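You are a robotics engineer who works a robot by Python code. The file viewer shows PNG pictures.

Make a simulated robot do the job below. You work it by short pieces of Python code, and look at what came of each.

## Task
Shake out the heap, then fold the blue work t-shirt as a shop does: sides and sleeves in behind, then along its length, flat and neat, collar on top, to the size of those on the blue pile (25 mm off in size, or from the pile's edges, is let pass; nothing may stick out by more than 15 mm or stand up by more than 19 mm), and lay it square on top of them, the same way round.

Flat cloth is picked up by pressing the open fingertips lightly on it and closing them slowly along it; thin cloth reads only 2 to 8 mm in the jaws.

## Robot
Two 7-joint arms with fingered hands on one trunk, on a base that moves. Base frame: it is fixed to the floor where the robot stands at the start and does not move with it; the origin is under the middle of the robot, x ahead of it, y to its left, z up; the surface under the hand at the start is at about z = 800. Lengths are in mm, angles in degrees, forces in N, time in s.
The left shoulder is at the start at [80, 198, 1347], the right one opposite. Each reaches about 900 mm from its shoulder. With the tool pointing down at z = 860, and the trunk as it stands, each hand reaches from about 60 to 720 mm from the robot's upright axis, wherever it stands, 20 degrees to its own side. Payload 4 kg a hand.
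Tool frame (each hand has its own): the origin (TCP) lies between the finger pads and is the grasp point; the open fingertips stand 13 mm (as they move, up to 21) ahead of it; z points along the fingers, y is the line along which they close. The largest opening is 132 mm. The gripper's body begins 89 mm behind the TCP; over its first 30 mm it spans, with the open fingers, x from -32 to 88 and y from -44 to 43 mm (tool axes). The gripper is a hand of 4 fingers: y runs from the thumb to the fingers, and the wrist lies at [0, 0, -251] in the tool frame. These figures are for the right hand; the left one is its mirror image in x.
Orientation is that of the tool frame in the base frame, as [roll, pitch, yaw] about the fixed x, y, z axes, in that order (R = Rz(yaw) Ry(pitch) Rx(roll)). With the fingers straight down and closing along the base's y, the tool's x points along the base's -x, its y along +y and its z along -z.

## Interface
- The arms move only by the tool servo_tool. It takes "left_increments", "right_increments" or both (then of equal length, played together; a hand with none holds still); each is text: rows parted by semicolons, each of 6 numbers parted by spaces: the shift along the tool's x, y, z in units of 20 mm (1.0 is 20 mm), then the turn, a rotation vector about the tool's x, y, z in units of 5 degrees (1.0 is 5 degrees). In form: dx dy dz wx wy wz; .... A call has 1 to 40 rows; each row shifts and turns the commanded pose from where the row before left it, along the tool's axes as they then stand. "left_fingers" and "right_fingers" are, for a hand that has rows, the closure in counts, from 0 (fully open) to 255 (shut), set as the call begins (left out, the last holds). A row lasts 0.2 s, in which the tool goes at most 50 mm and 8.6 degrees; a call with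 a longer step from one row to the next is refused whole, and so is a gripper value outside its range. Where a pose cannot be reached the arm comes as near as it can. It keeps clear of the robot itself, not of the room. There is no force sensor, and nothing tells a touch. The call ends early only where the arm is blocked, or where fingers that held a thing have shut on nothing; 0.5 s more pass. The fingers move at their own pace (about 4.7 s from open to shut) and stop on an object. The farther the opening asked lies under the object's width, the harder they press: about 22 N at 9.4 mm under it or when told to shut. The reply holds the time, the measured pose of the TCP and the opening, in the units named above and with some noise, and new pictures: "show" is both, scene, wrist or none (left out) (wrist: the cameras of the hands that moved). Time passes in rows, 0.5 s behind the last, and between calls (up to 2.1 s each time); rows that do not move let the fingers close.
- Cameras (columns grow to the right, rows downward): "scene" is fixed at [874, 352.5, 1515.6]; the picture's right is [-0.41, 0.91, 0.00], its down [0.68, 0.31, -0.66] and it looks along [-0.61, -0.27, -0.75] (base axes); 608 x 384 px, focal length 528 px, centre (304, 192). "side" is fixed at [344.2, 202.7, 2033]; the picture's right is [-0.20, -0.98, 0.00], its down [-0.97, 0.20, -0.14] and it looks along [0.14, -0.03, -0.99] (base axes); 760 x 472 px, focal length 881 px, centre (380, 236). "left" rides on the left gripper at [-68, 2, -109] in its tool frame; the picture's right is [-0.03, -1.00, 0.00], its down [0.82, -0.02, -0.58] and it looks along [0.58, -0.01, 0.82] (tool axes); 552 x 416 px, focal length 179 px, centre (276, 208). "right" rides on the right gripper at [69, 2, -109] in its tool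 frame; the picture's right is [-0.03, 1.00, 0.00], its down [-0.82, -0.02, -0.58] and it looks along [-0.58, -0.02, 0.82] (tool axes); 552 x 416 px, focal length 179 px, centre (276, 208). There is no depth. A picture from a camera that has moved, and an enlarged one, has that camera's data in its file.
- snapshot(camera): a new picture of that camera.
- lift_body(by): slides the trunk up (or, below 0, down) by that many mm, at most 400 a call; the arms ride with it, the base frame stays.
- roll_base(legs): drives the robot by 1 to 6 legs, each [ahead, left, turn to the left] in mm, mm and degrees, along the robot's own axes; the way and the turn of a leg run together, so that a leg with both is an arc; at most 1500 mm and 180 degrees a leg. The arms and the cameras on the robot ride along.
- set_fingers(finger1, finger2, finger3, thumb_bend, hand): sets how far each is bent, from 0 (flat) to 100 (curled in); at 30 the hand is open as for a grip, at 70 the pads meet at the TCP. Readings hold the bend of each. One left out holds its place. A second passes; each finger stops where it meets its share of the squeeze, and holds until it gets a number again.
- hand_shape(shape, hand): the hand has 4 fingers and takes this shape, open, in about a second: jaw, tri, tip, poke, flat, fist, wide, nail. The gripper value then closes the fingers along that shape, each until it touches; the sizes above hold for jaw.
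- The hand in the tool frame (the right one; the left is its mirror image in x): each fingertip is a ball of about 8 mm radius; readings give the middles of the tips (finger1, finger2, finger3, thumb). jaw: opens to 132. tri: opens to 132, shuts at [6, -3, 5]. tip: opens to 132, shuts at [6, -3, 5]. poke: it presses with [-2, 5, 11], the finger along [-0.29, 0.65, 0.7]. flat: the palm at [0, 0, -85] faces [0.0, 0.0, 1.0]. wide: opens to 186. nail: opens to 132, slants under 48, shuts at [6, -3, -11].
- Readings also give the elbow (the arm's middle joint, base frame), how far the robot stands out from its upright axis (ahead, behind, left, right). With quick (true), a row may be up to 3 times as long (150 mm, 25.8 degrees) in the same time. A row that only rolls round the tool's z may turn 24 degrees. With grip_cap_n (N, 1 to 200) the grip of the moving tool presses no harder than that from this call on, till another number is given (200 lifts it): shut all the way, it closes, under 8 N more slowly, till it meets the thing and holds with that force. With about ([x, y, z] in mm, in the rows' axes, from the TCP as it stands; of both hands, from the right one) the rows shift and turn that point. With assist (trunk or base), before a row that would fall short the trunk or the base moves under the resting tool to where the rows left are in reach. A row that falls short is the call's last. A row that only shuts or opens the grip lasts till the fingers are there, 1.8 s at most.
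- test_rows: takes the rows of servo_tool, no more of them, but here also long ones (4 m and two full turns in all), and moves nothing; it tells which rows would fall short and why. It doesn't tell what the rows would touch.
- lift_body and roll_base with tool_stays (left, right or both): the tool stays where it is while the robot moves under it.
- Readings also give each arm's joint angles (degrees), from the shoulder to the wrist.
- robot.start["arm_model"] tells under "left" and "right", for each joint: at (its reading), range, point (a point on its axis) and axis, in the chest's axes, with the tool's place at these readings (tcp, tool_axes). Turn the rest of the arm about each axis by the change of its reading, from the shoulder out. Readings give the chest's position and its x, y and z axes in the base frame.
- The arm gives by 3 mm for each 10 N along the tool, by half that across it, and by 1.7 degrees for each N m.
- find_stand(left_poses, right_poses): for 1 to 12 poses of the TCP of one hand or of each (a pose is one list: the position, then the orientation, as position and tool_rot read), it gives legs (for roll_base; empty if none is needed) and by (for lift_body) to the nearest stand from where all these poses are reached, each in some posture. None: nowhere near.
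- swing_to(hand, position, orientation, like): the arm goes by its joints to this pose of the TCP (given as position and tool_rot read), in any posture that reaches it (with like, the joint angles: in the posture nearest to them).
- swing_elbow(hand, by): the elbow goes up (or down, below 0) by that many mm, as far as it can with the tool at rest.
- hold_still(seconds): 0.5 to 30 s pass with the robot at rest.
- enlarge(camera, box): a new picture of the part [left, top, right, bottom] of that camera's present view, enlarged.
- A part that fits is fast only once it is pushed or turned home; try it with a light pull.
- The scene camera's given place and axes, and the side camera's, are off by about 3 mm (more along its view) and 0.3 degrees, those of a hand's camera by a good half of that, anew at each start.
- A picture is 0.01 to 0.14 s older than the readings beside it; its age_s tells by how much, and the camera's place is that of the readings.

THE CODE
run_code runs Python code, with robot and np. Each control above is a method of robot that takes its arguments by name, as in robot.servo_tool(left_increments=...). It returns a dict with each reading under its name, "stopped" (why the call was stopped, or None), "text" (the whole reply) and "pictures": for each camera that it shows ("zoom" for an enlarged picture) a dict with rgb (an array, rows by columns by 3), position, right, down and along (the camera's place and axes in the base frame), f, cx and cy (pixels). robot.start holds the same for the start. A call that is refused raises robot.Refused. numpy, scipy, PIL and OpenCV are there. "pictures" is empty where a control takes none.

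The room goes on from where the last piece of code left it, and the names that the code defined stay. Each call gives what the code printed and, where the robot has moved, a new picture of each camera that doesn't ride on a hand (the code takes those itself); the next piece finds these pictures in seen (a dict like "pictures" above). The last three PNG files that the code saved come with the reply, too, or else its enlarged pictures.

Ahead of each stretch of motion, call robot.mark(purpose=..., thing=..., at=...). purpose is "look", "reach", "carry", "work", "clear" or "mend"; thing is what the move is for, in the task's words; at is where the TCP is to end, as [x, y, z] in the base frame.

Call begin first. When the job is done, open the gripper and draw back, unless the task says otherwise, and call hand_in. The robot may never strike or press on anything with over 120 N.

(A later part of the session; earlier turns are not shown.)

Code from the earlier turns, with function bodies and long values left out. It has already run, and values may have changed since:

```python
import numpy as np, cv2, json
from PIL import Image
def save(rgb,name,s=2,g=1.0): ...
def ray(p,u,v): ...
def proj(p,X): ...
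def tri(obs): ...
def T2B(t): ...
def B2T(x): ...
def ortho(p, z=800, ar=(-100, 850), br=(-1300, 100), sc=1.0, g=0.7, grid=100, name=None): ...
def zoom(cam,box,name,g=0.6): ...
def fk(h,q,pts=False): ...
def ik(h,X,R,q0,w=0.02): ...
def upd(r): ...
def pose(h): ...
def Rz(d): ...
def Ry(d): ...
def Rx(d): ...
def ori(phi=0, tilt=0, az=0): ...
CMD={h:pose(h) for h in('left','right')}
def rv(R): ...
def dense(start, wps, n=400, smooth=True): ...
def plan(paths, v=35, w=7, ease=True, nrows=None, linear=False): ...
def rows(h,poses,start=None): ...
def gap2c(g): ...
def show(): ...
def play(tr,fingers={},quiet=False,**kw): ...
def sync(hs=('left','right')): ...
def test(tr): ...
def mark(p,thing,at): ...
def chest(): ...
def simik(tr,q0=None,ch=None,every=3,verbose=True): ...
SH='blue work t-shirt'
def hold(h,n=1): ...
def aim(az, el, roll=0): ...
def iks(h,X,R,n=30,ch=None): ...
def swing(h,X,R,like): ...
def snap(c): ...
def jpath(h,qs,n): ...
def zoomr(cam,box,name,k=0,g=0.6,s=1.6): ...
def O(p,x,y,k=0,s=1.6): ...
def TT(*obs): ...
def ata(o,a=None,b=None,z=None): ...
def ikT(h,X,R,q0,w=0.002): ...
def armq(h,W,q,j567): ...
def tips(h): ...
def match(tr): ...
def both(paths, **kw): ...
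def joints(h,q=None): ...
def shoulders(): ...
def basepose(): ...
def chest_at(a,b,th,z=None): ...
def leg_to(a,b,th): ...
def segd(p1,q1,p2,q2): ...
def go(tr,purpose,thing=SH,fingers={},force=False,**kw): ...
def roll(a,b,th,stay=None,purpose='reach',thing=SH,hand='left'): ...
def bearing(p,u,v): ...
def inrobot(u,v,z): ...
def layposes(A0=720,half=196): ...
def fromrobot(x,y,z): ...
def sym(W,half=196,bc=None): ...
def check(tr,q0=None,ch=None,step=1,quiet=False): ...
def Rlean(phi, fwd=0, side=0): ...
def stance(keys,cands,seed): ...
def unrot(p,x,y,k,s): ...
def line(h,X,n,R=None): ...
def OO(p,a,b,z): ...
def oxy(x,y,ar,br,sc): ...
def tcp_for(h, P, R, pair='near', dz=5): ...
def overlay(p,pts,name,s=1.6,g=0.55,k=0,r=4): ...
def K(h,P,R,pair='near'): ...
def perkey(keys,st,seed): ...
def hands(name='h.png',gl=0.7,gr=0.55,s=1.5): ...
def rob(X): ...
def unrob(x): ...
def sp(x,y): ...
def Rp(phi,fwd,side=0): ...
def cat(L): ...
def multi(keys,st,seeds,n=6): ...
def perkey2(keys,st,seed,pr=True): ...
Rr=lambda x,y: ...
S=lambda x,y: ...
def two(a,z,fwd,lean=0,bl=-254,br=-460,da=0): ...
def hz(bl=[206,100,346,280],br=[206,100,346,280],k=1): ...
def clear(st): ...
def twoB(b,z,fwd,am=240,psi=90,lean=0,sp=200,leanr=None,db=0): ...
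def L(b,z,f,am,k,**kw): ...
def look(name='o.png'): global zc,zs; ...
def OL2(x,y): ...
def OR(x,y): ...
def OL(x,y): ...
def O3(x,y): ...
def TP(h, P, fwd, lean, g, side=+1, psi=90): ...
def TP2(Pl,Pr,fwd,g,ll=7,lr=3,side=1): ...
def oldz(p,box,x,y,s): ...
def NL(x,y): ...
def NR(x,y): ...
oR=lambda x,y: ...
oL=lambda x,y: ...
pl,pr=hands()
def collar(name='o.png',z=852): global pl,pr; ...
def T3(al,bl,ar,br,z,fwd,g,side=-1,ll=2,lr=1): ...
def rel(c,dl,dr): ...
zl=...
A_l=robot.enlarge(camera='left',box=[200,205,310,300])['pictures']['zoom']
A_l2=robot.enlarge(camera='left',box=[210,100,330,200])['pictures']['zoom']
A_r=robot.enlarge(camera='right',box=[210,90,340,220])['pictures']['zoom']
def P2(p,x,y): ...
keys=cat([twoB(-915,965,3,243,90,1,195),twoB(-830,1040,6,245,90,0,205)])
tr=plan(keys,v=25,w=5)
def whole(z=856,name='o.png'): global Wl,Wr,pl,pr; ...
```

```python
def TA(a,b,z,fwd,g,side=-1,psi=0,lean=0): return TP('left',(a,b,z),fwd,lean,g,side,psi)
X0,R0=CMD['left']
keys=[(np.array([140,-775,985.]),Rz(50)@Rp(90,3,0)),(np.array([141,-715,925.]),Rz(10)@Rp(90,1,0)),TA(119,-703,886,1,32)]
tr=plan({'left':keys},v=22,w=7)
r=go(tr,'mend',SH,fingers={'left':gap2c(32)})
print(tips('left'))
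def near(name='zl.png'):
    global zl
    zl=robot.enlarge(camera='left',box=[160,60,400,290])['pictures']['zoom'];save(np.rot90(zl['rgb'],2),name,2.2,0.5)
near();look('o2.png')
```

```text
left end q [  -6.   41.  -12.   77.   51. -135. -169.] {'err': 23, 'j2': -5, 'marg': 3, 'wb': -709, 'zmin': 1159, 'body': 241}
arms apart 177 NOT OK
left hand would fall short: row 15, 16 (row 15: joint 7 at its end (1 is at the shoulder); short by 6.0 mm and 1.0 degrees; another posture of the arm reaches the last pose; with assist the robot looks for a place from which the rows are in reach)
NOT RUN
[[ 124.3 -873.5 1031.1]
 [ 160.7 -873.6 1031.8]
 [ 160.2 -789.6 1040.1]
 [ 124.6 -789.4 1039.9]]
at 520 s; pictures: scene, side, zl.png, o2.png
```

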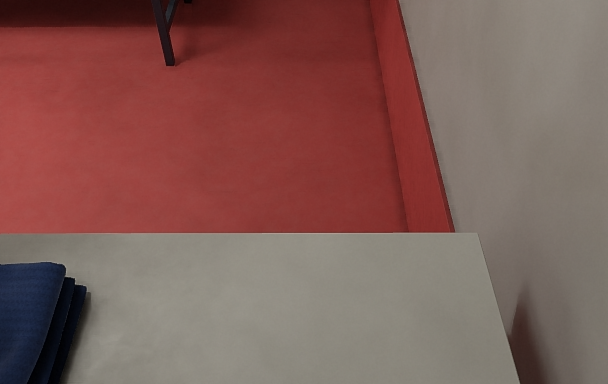

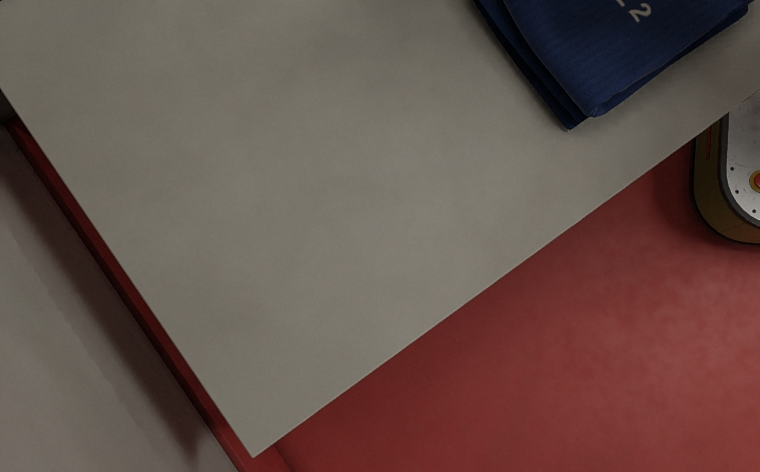

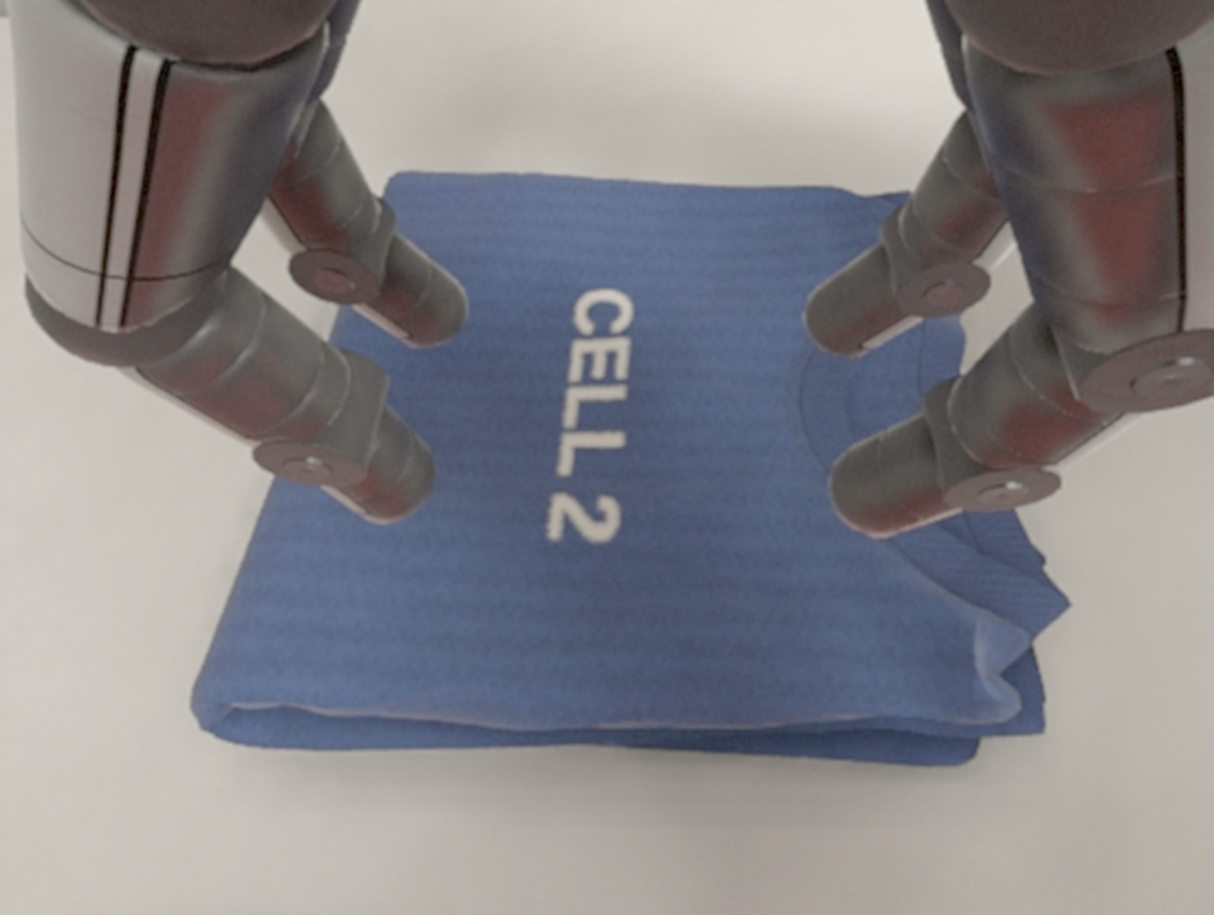

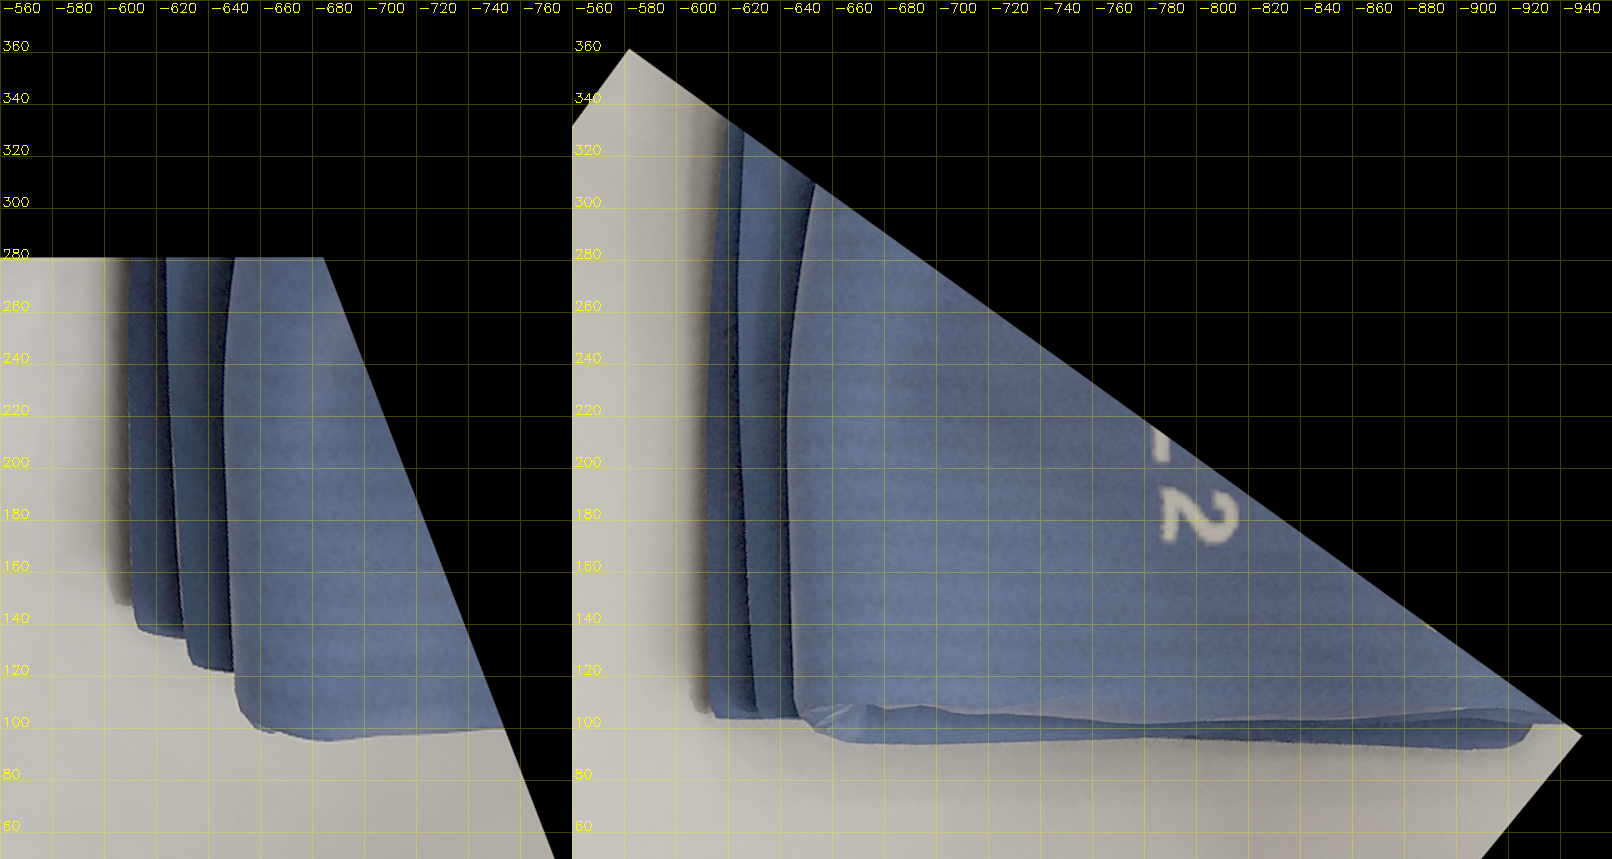

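```python
def TA(a,b,z,tilt,g,lean=0): return TP('left',(a,b,z),-tilt,lean,g,+1,180)   # P = middle of the outer (-a) tips; tilt>0: inner tips higher
keys=[(np.array([140,-775,985.]),Rz(130)@Rp(90,2,0)),(np.array([141,-715,925.]),Rz(170)@Rp(90,0,0)),TA(119,-703,888,1,32)]
tr=plan({'left':keys},v=22,w=7)
r=go(tr,'mend',SH,fingers={'left':gap2c(32)})
print(tips('left'))
near();look('o2.png')
```

```text
left end q [  -5.   21.   47.   22.   36. -109.   -9.] {'err': 0, 'j2': -5, 'marg': 16, 'wb': -703, 'zmin': 1145, 'body': 241}
arms apart 177 OK
t 523.4 rows 16
left [ 143.8 -704.   894.4] err [ 0.9 -1.   1. ] 0.1 deg gap 31.0 q [-5.0, 19.8, 49.6, 20.8, 35.6, -108.6, -8.4]
right [ 347.1 -830.3 1040.3] err [-0.4 -0.3  0.3] 0.2 deg gap 69.1 q [-9.3, 31.7, 50.2, 25.5, 49.2, -128.2, 14.3]
[[ 168.9 -722.6  890. ]
 [ 167.  -685.5  890.7]
 [ 120.1 -685.7  887.8]
 [ 120.  -722.1  887.8]]
at 523 s; pictures: scene, side, zl.png, o2.png
```

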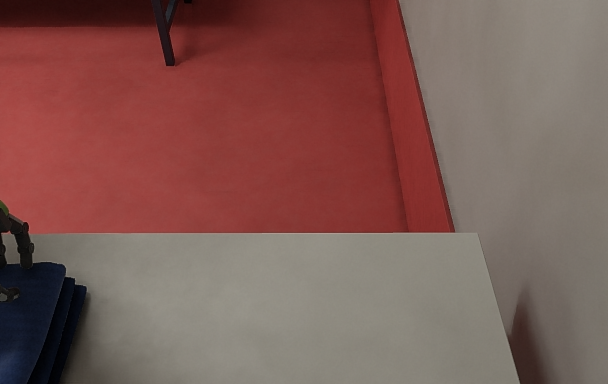

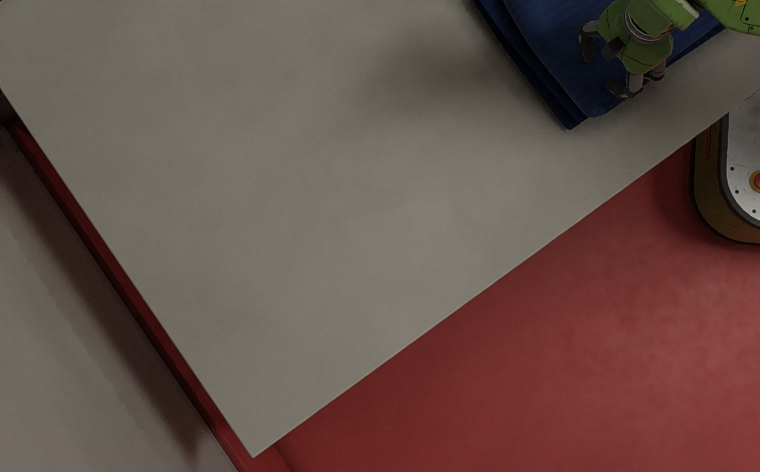

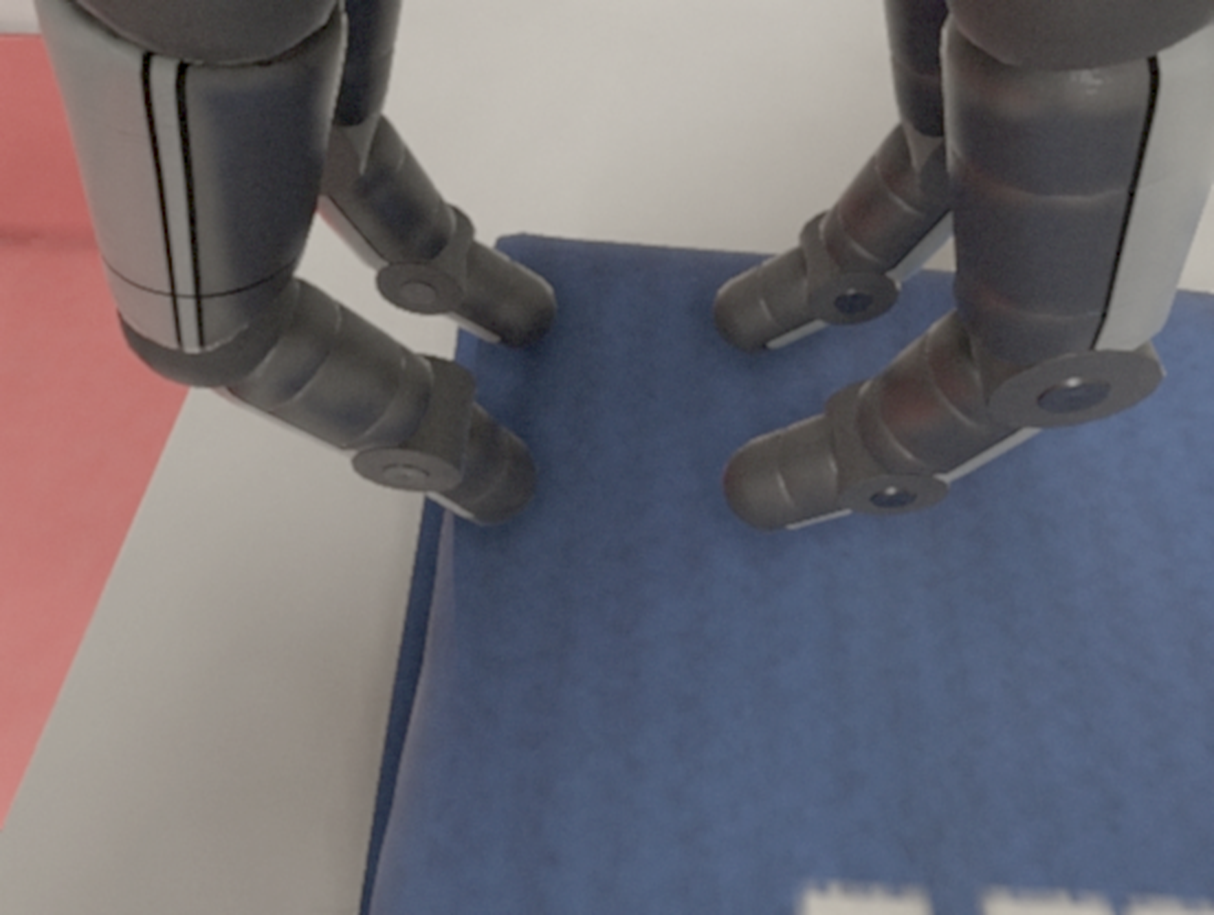

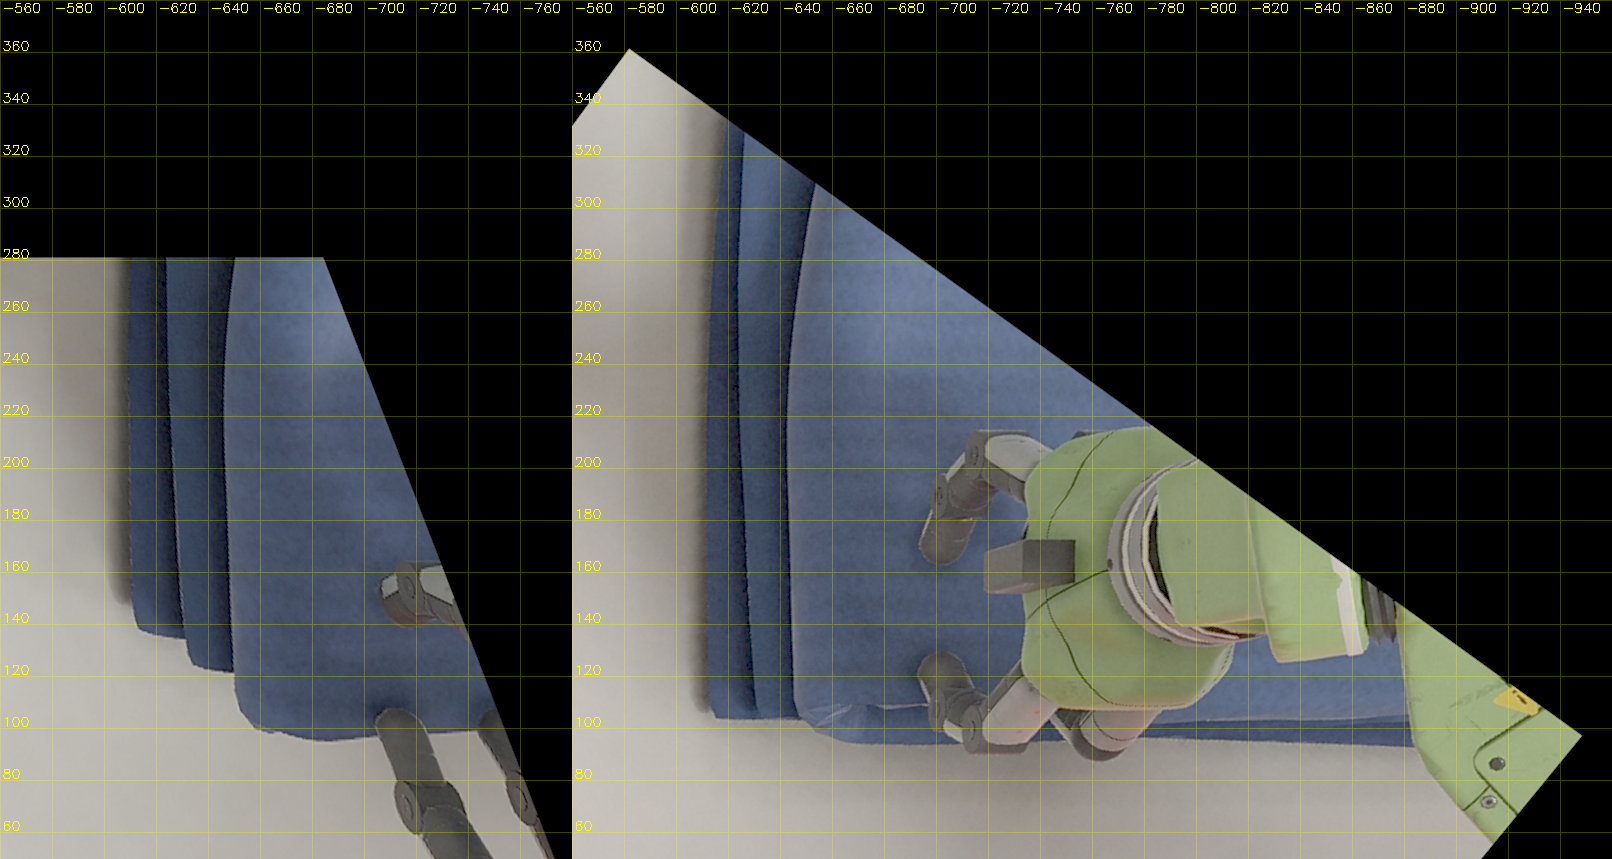

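```python
k0=TA(118,-701,855.6,1,32)
r=go(plan({'left':[k0]},v=9,w=4),'mend',SH)
print(tips('left'))
if r and not r['stopped']:
    k1=(k0[0]+[14,0,0.3],k0[1])
    r=go({'left':line('left',k1[0],6,k1[1])+[k1]*2},'mend',SH,fingers={'left':255})
    print(tips('left'))
    near();look('o2.png')
```

```text
left end q [  -5.   23.   42.   20.   32. -102.  -12.] {'err': 0, 'j2': 21, 'marg': 56, 'wb': -701, 'zmin': 1112, 'body': 282}
arms apart 244 OK
t 524.9 rows 6
left [ 143.3 -701.8  864.3] err [ 1.4 -0.8  3.3] 0.1 deg gap 31.3 q [-4.8, 22.3, 43.3, 20.5, 32.8, -102.8, -11.6]
right [ 347.2 -830.8 1040.5] err [-0.3 -0.8  0.5] 0.2 deg gap 69.1 q [-9.3, 31.8, 50.2, 25.5, 49.2, -128.1, 14.3]
[[ 168.4 -720.5  859.8]
 [ 166.6 -683.4  860.6]
 [ 120.4 -684.1  859.3]
 [ 119.5 -719.9  857.7]]
left end q [  -6.   28.   38.   18.   32. -100.  -12.] {'err': 0, 'j2': 24, 'marg': 62, 'wb': -701, 'zmin': 1112, 'body': 288}
arms apart 235 OK
t 527.1 rows 8
left [ 156.3 -701.8  864.5] err [ 0.4 -0.8  3.2] 0.1 deg gap 0.0 q [-5.8, 26.2, 39.9, 18.9, 32.0, -101.3, -11.3]
right [ 347.1 -830.4 1040.5] err [-0.4 -0.4  0.5] 0.2 deg gap 69.1 q [-9.3, 31.9, 50.0, 25.4, 49.1, -128.1, 14.2]
[[ 164.6 -720.4  858.6]
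 [ 162.2 -683.7  858.7]
 [ 145.7 -683.2  858.3]
 [ 150.6 -719.6  858.3]]
at 527 s; pictures: scene, side, zl.png, o2.png
```

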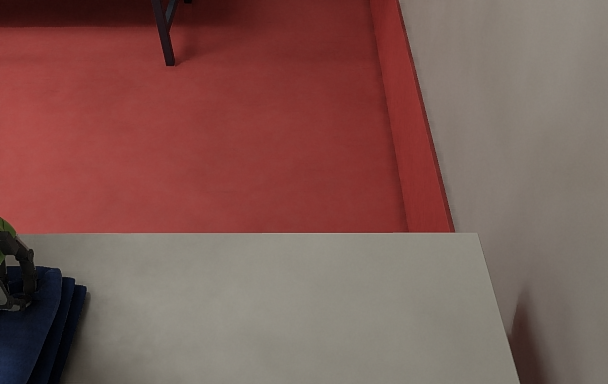

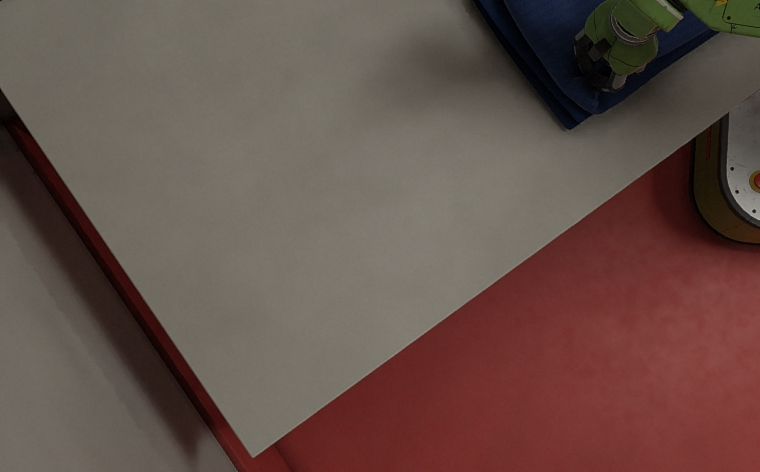

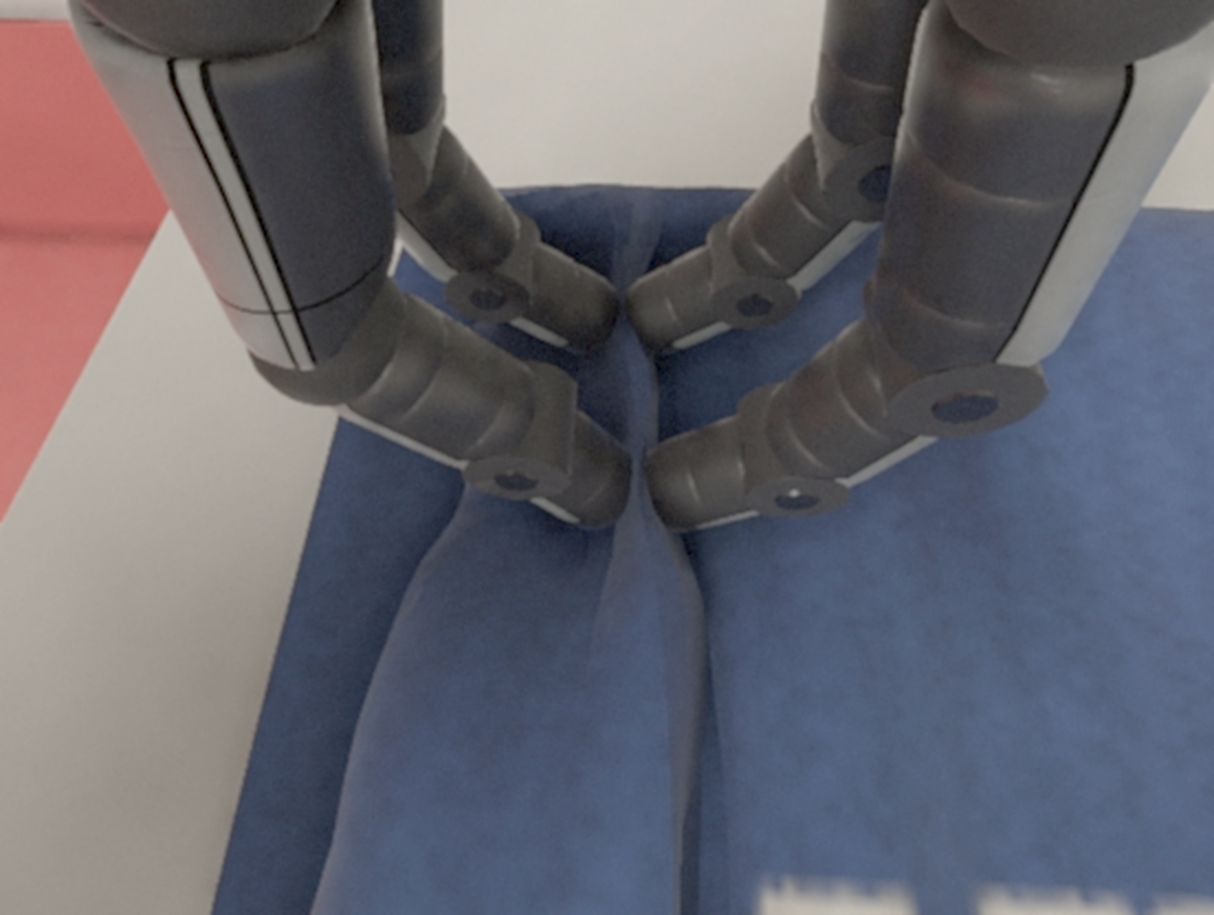

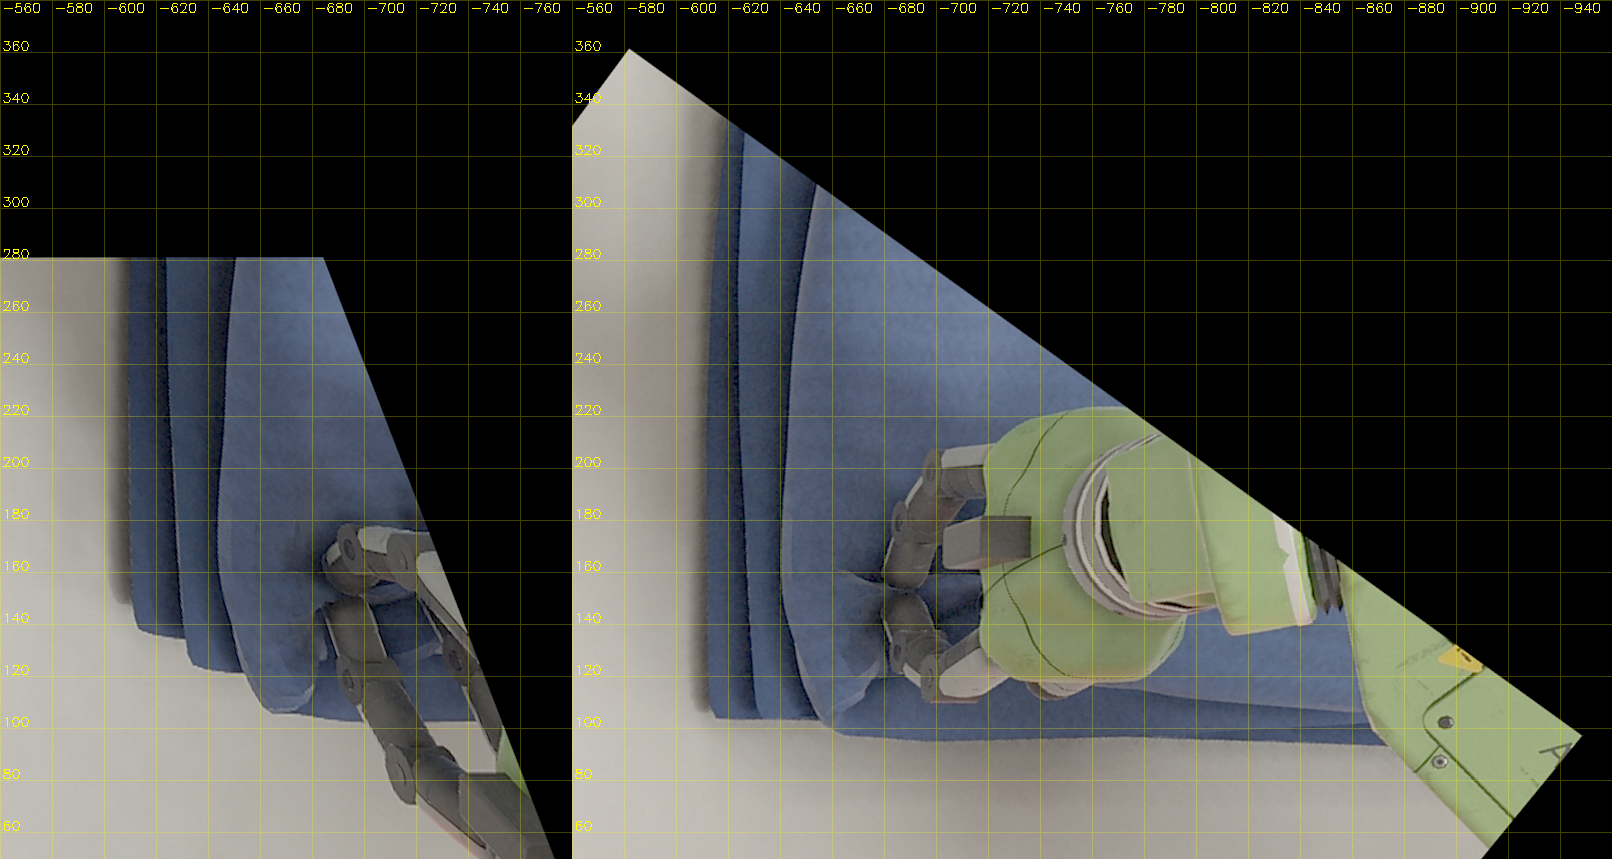

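```python
c0=CMD['left']
r=go(plan({'left':[(c0[0]+[-1,0,11],c0[1]),(c0[0]+[-6,0,14],c0[1]),(c0[0]+[-13,0,13],c0[1])]},v=5,w=4),'mend',SH)
print(tips('left'))
def far(name='o.png',z=856):
    global Wr
    Wr=robot.enlarge(camera='right',box=[130,0,410,210])['pictures']['zoom']
    Image.fromarray(ortho(Wr,z,(200,410),(-1020,-600),3,0.45,grid=20)).save(name)
far();near();look('o2.png')
```

```text
left end q [  -5.   23.   44.   20.   33. -104.  -11.] {'err': 0, 'j2': 23, 'marg': 60, 'wb': -701, 'zmin': 1114, 'body': 285}
arms apart 235 OK
t 529.0 rows 7
left [ 143.7 -702.1  875.6] err [ 0.7 -1.1  1.3] 0.2 deg gap 0.0 q [-4.8, 21.1, 46.1, 20.4, 33.8, -104.9, -10.6]
right [ 347.4 -830.3 1040.3] err [-0.1 -0.3  0.3] 0.2 deg gap 69.1 q [-9.3, 31.8, 50.2, 25.4, 49.2, -128.2, 14.3]
[[ 152.  -720.7  869.8]
 [ 149.6 -684.   869.8]
 [ 133.2 -684.4  868.8]
 [ 138.  -719.9  869.4]]
at 529 s; pictures: scene, side, o.png, zl.png, o2.png
```

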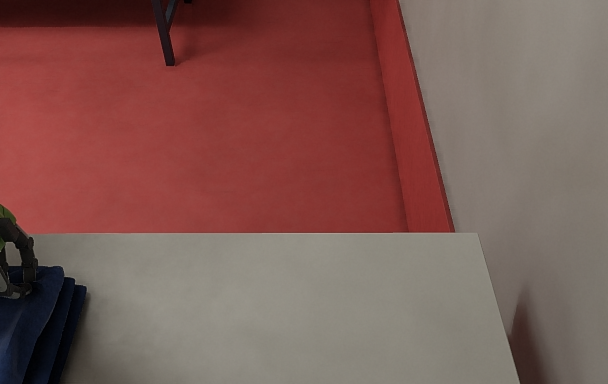

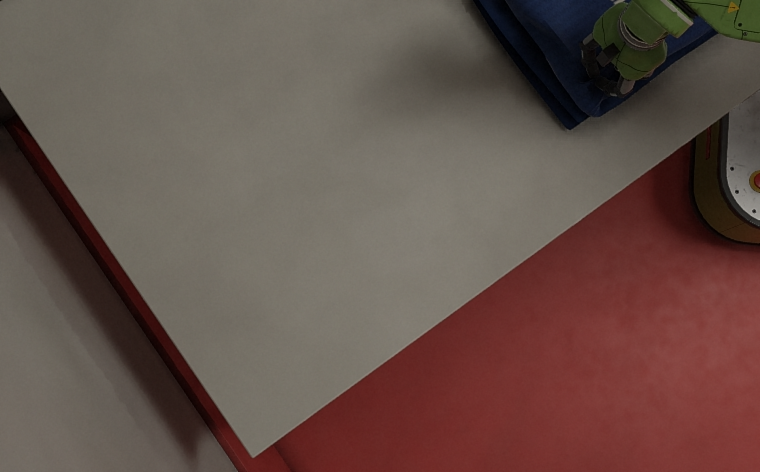

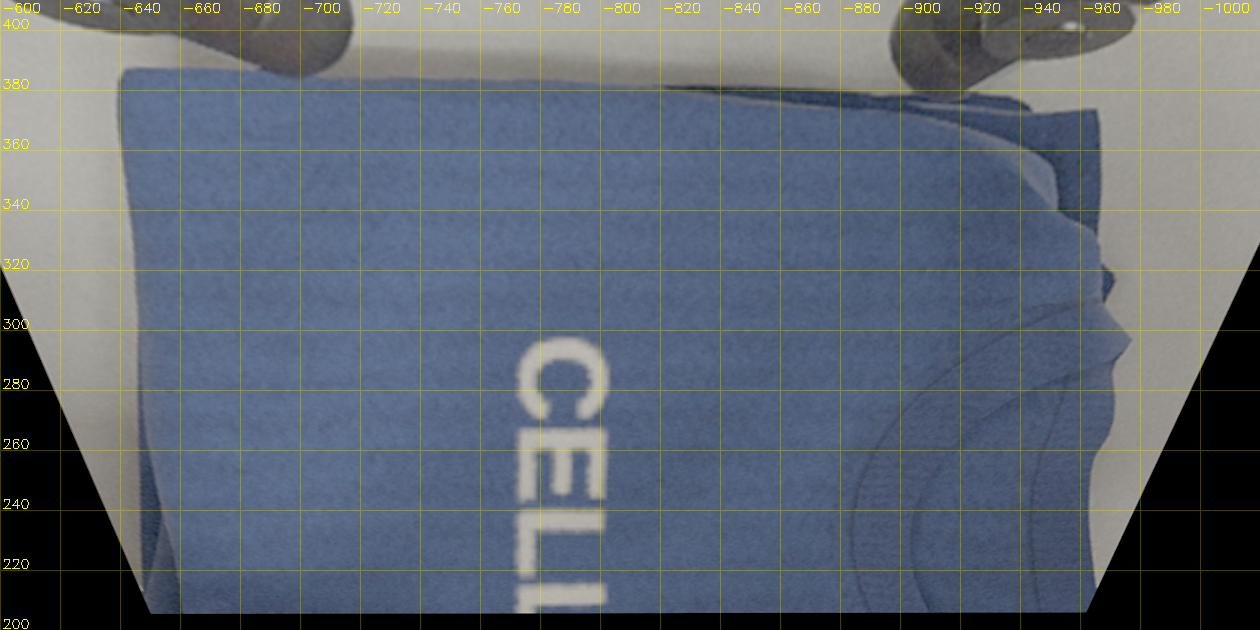

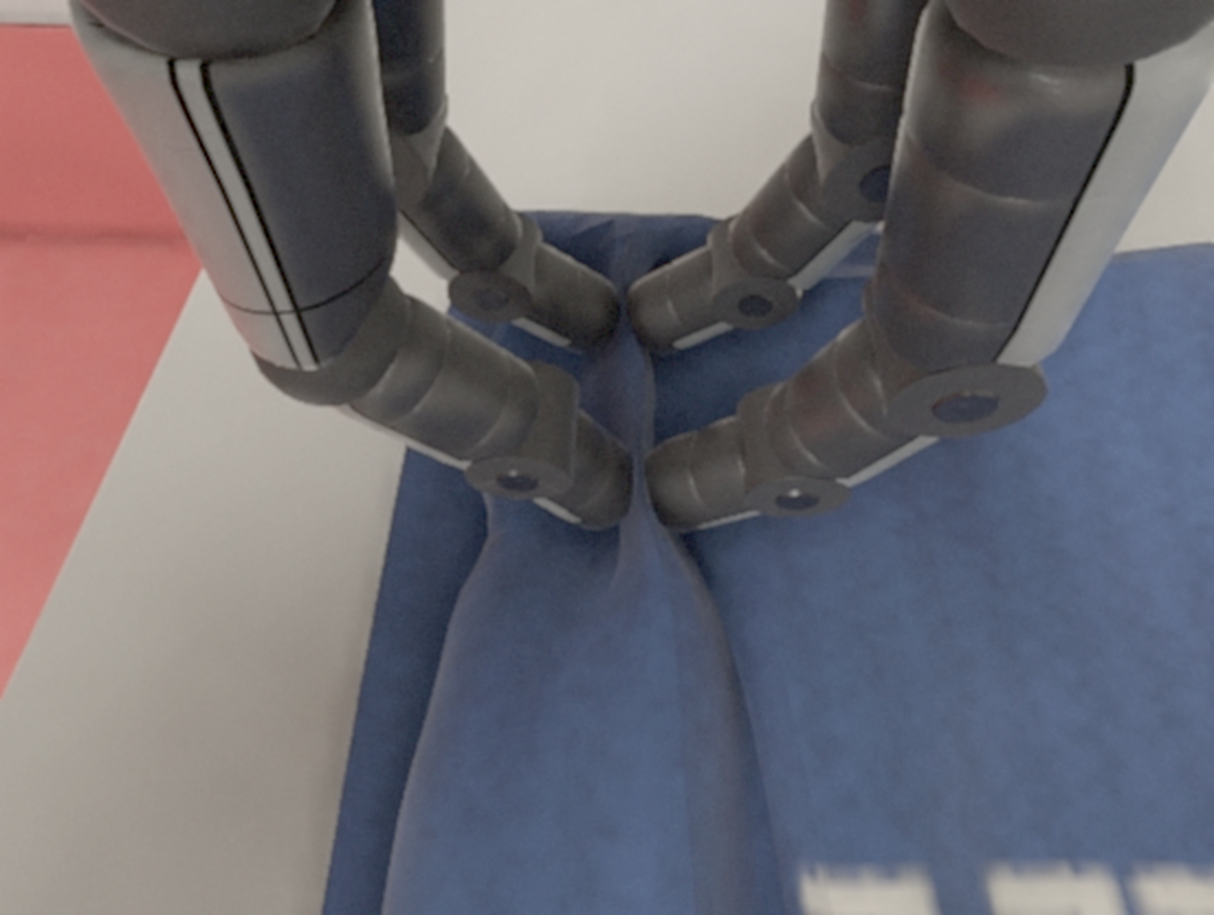

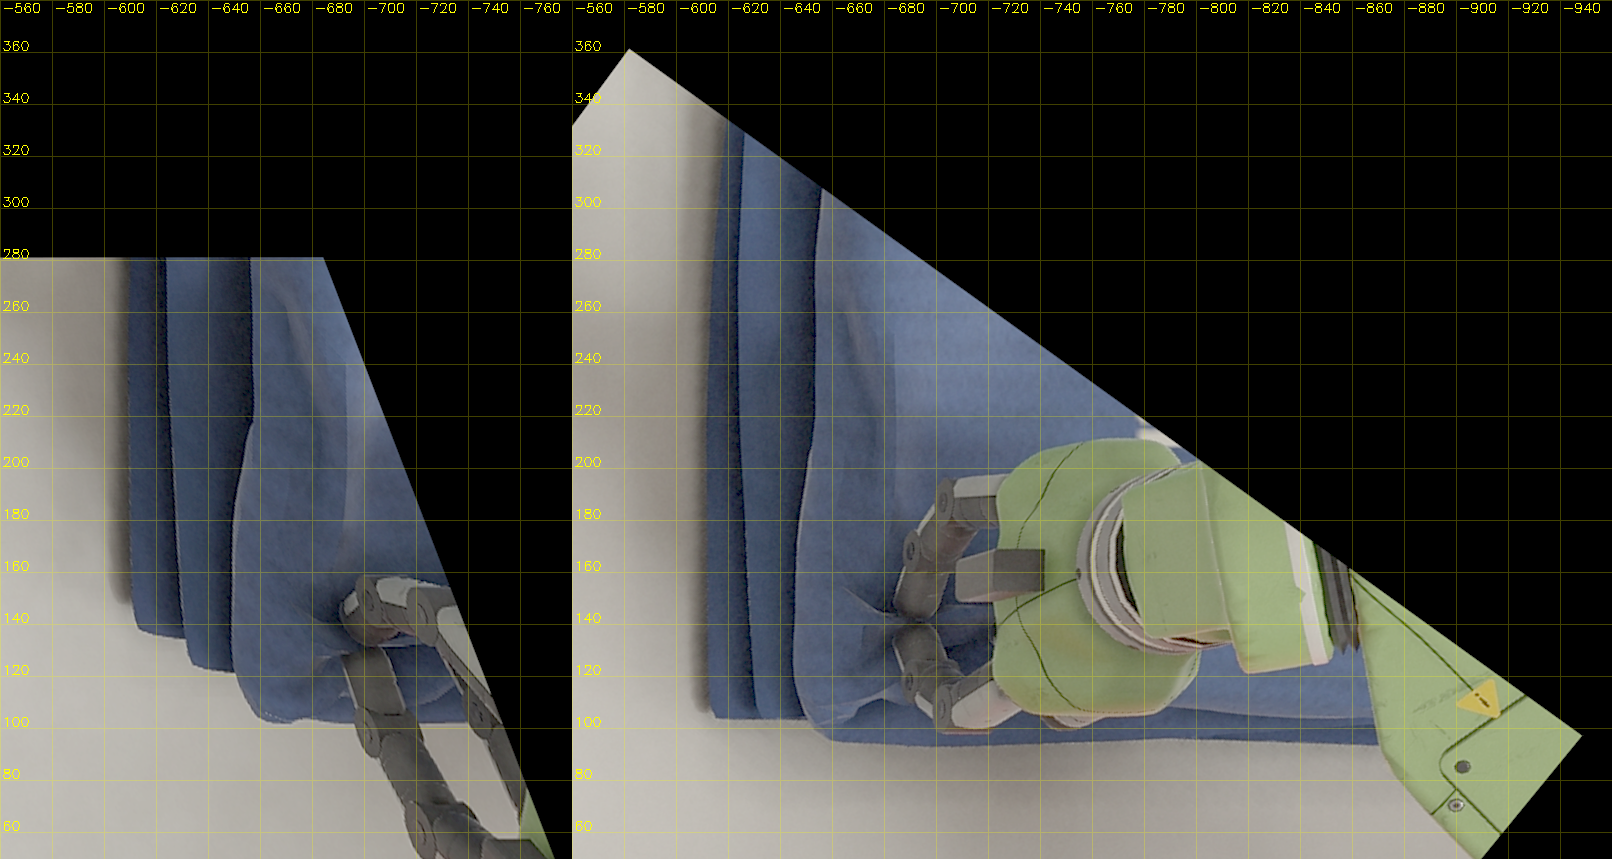

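```python
k0=(c0[0]+[-13,0,1.2],c0[1]);k1=(c0[0]+[-27,0,1.2],c0[1])
r=go(plan({'left':[k0]},nrows=3,ease=False),'mend',SH)
if r and not r['stopped']:
    p=line('left',k1[0],6,k1[1])+[(k1[0]+d,k1[1]) for d in([-1,0,6],[-3,0,18],[-4,0,36],[-4,0,52],[-4,0,60])]
    r=go({'left':p},'mend',SH,fingers={'left':gap2c(31)})
    print(tips('left'))
    far();near();look('o2.png')
```

```text
left end q [  -5.   23.   42.   20.   32. -102.  -12.] {'err': 0, 'j2': 23, 'marg': 61, 'wb': -701, 'zmin': 1114, 'body': 285}
arms apart 246 OK
t 530.0 rows 3
left [ 143.7 -701.3  866.6] err [ 0.8 -0.3  4.1] 0.1 deg gap 0.0 q [-4.8, 22.1, 43.9, 20.3, 32.9, -103.0, -11.6]
right [ 347.3 -830.7 1040.5] err [-0.2 -0.7  0.5] 0.2 deg gap 69.1 q [-9.3, 31.8, 50.2, 25.5, 49.2, -128.1, 14.3]
left end q [  -3.   16.   57.   21.   38. -114.   -7.] {'err': 0, 'j2': 16, 'marg': 50, 'wb': -701, 'zmin': 1114, 'body': 273}
arms apart 248 OK
t 532.8 rows 11
left [ 125.5 -702.   923.6] err [ 0.6 -1.   1.1] 0.1 deg gap 30.2 q [-3.5, 14.3, 58.5, 22.4, 39.2, -115.6, -6.4]
right [ 347.4 -830.  1040.5] err [-0.1  0.   0.5] 0.2 deg gap 69.1 q [-9.3, 32.0, 50.5, 25.2, 49.4, -128.5, 14.5]
[[ 148.3 -719.6  918.9]
 [ 148.8 -684.2  918.9]
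 [ 102.7 -683.5  917.4]
 [ 102.7 -719.9  918.2]]
at 533 s; pictures: scene, side, o.png, zl.png, o2.png
```

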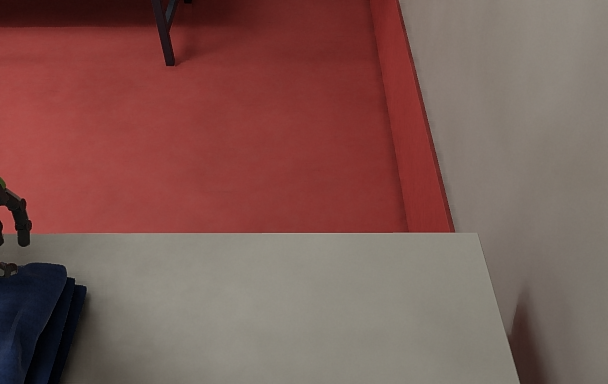

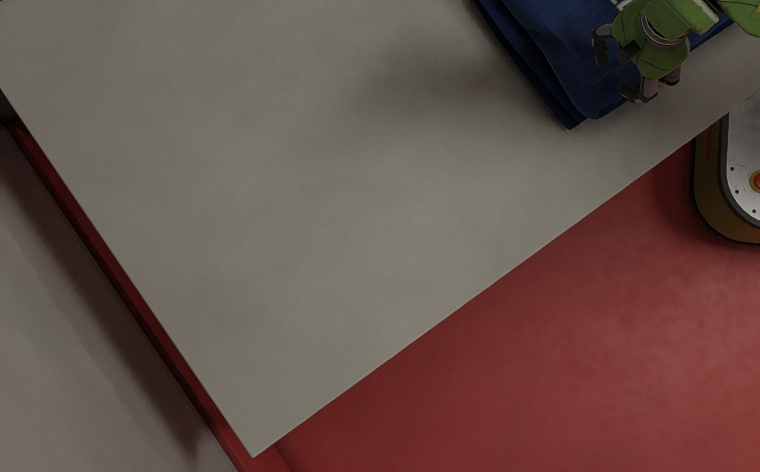

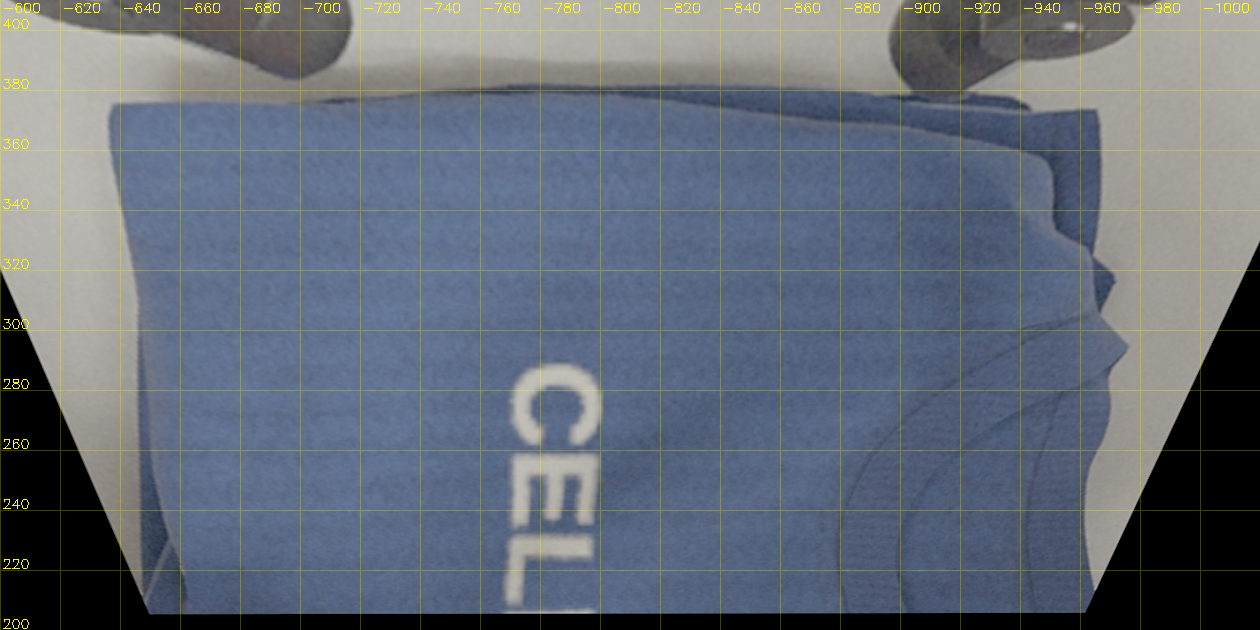

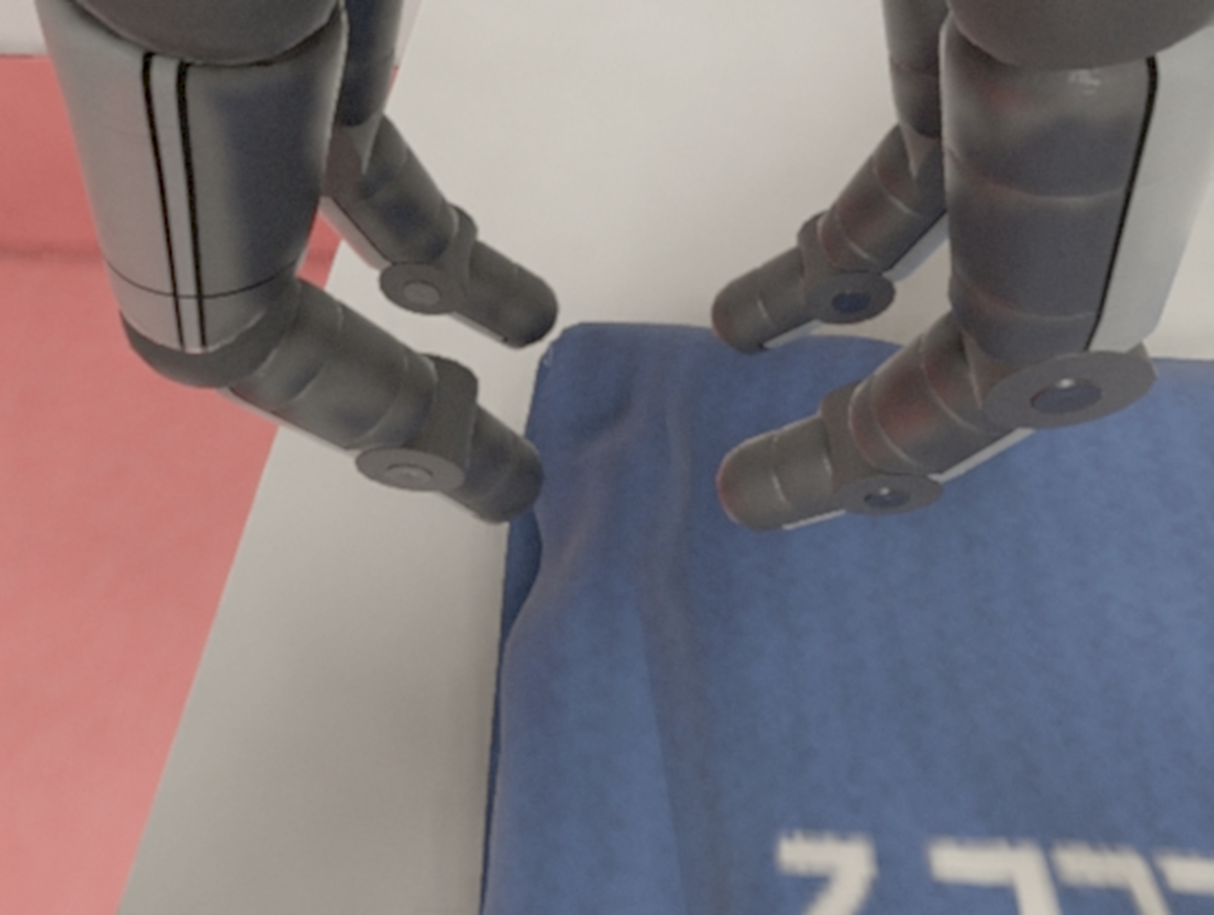

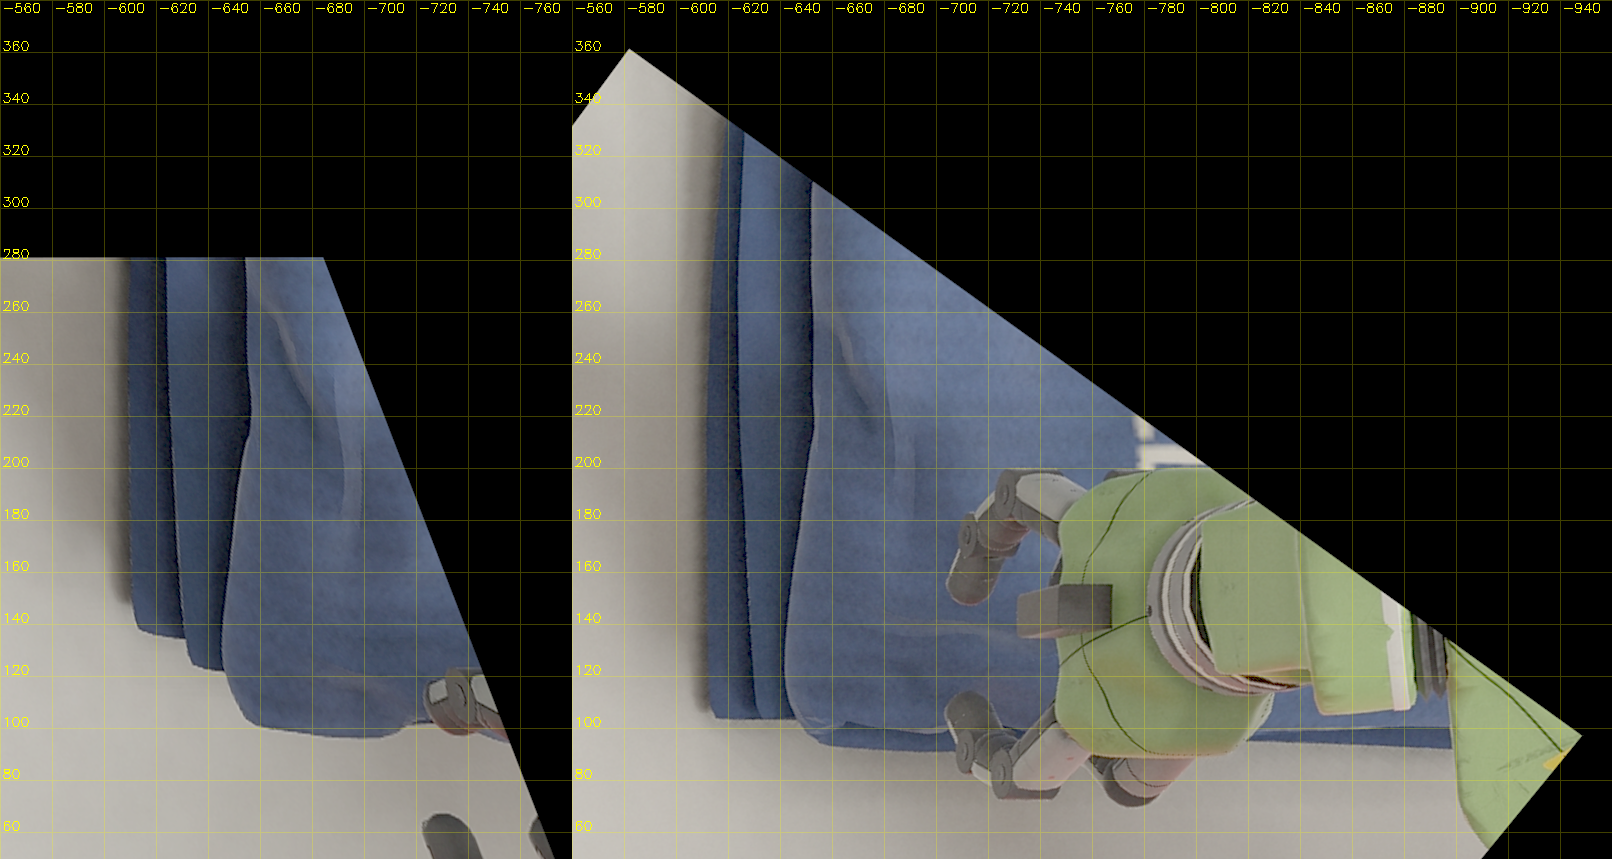

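```python
pl,pr=hands()
B_l=robot.enlarge(camera='left',box=[0,60,200,240])['pictures']['zoom'];save(np.rot90(B_l['rgb'],2),'zl.png',2.0,0.5)
B_r=robot.enlarge(camera='right',box=[320,0,460,190])['pictures']['zoom'];save(np.rot90(B_r['rgb'],2),'zr.png',2.0,0.42)
B_c=robot.enlarge(camera='scene',box=[0,250,130,384])['pictures']['zoom'];save(B_c['rgb'],'c.png',2.0,0.4)
```

```text
at 533 s; pictures: zl.png, zr.png, c.png
```

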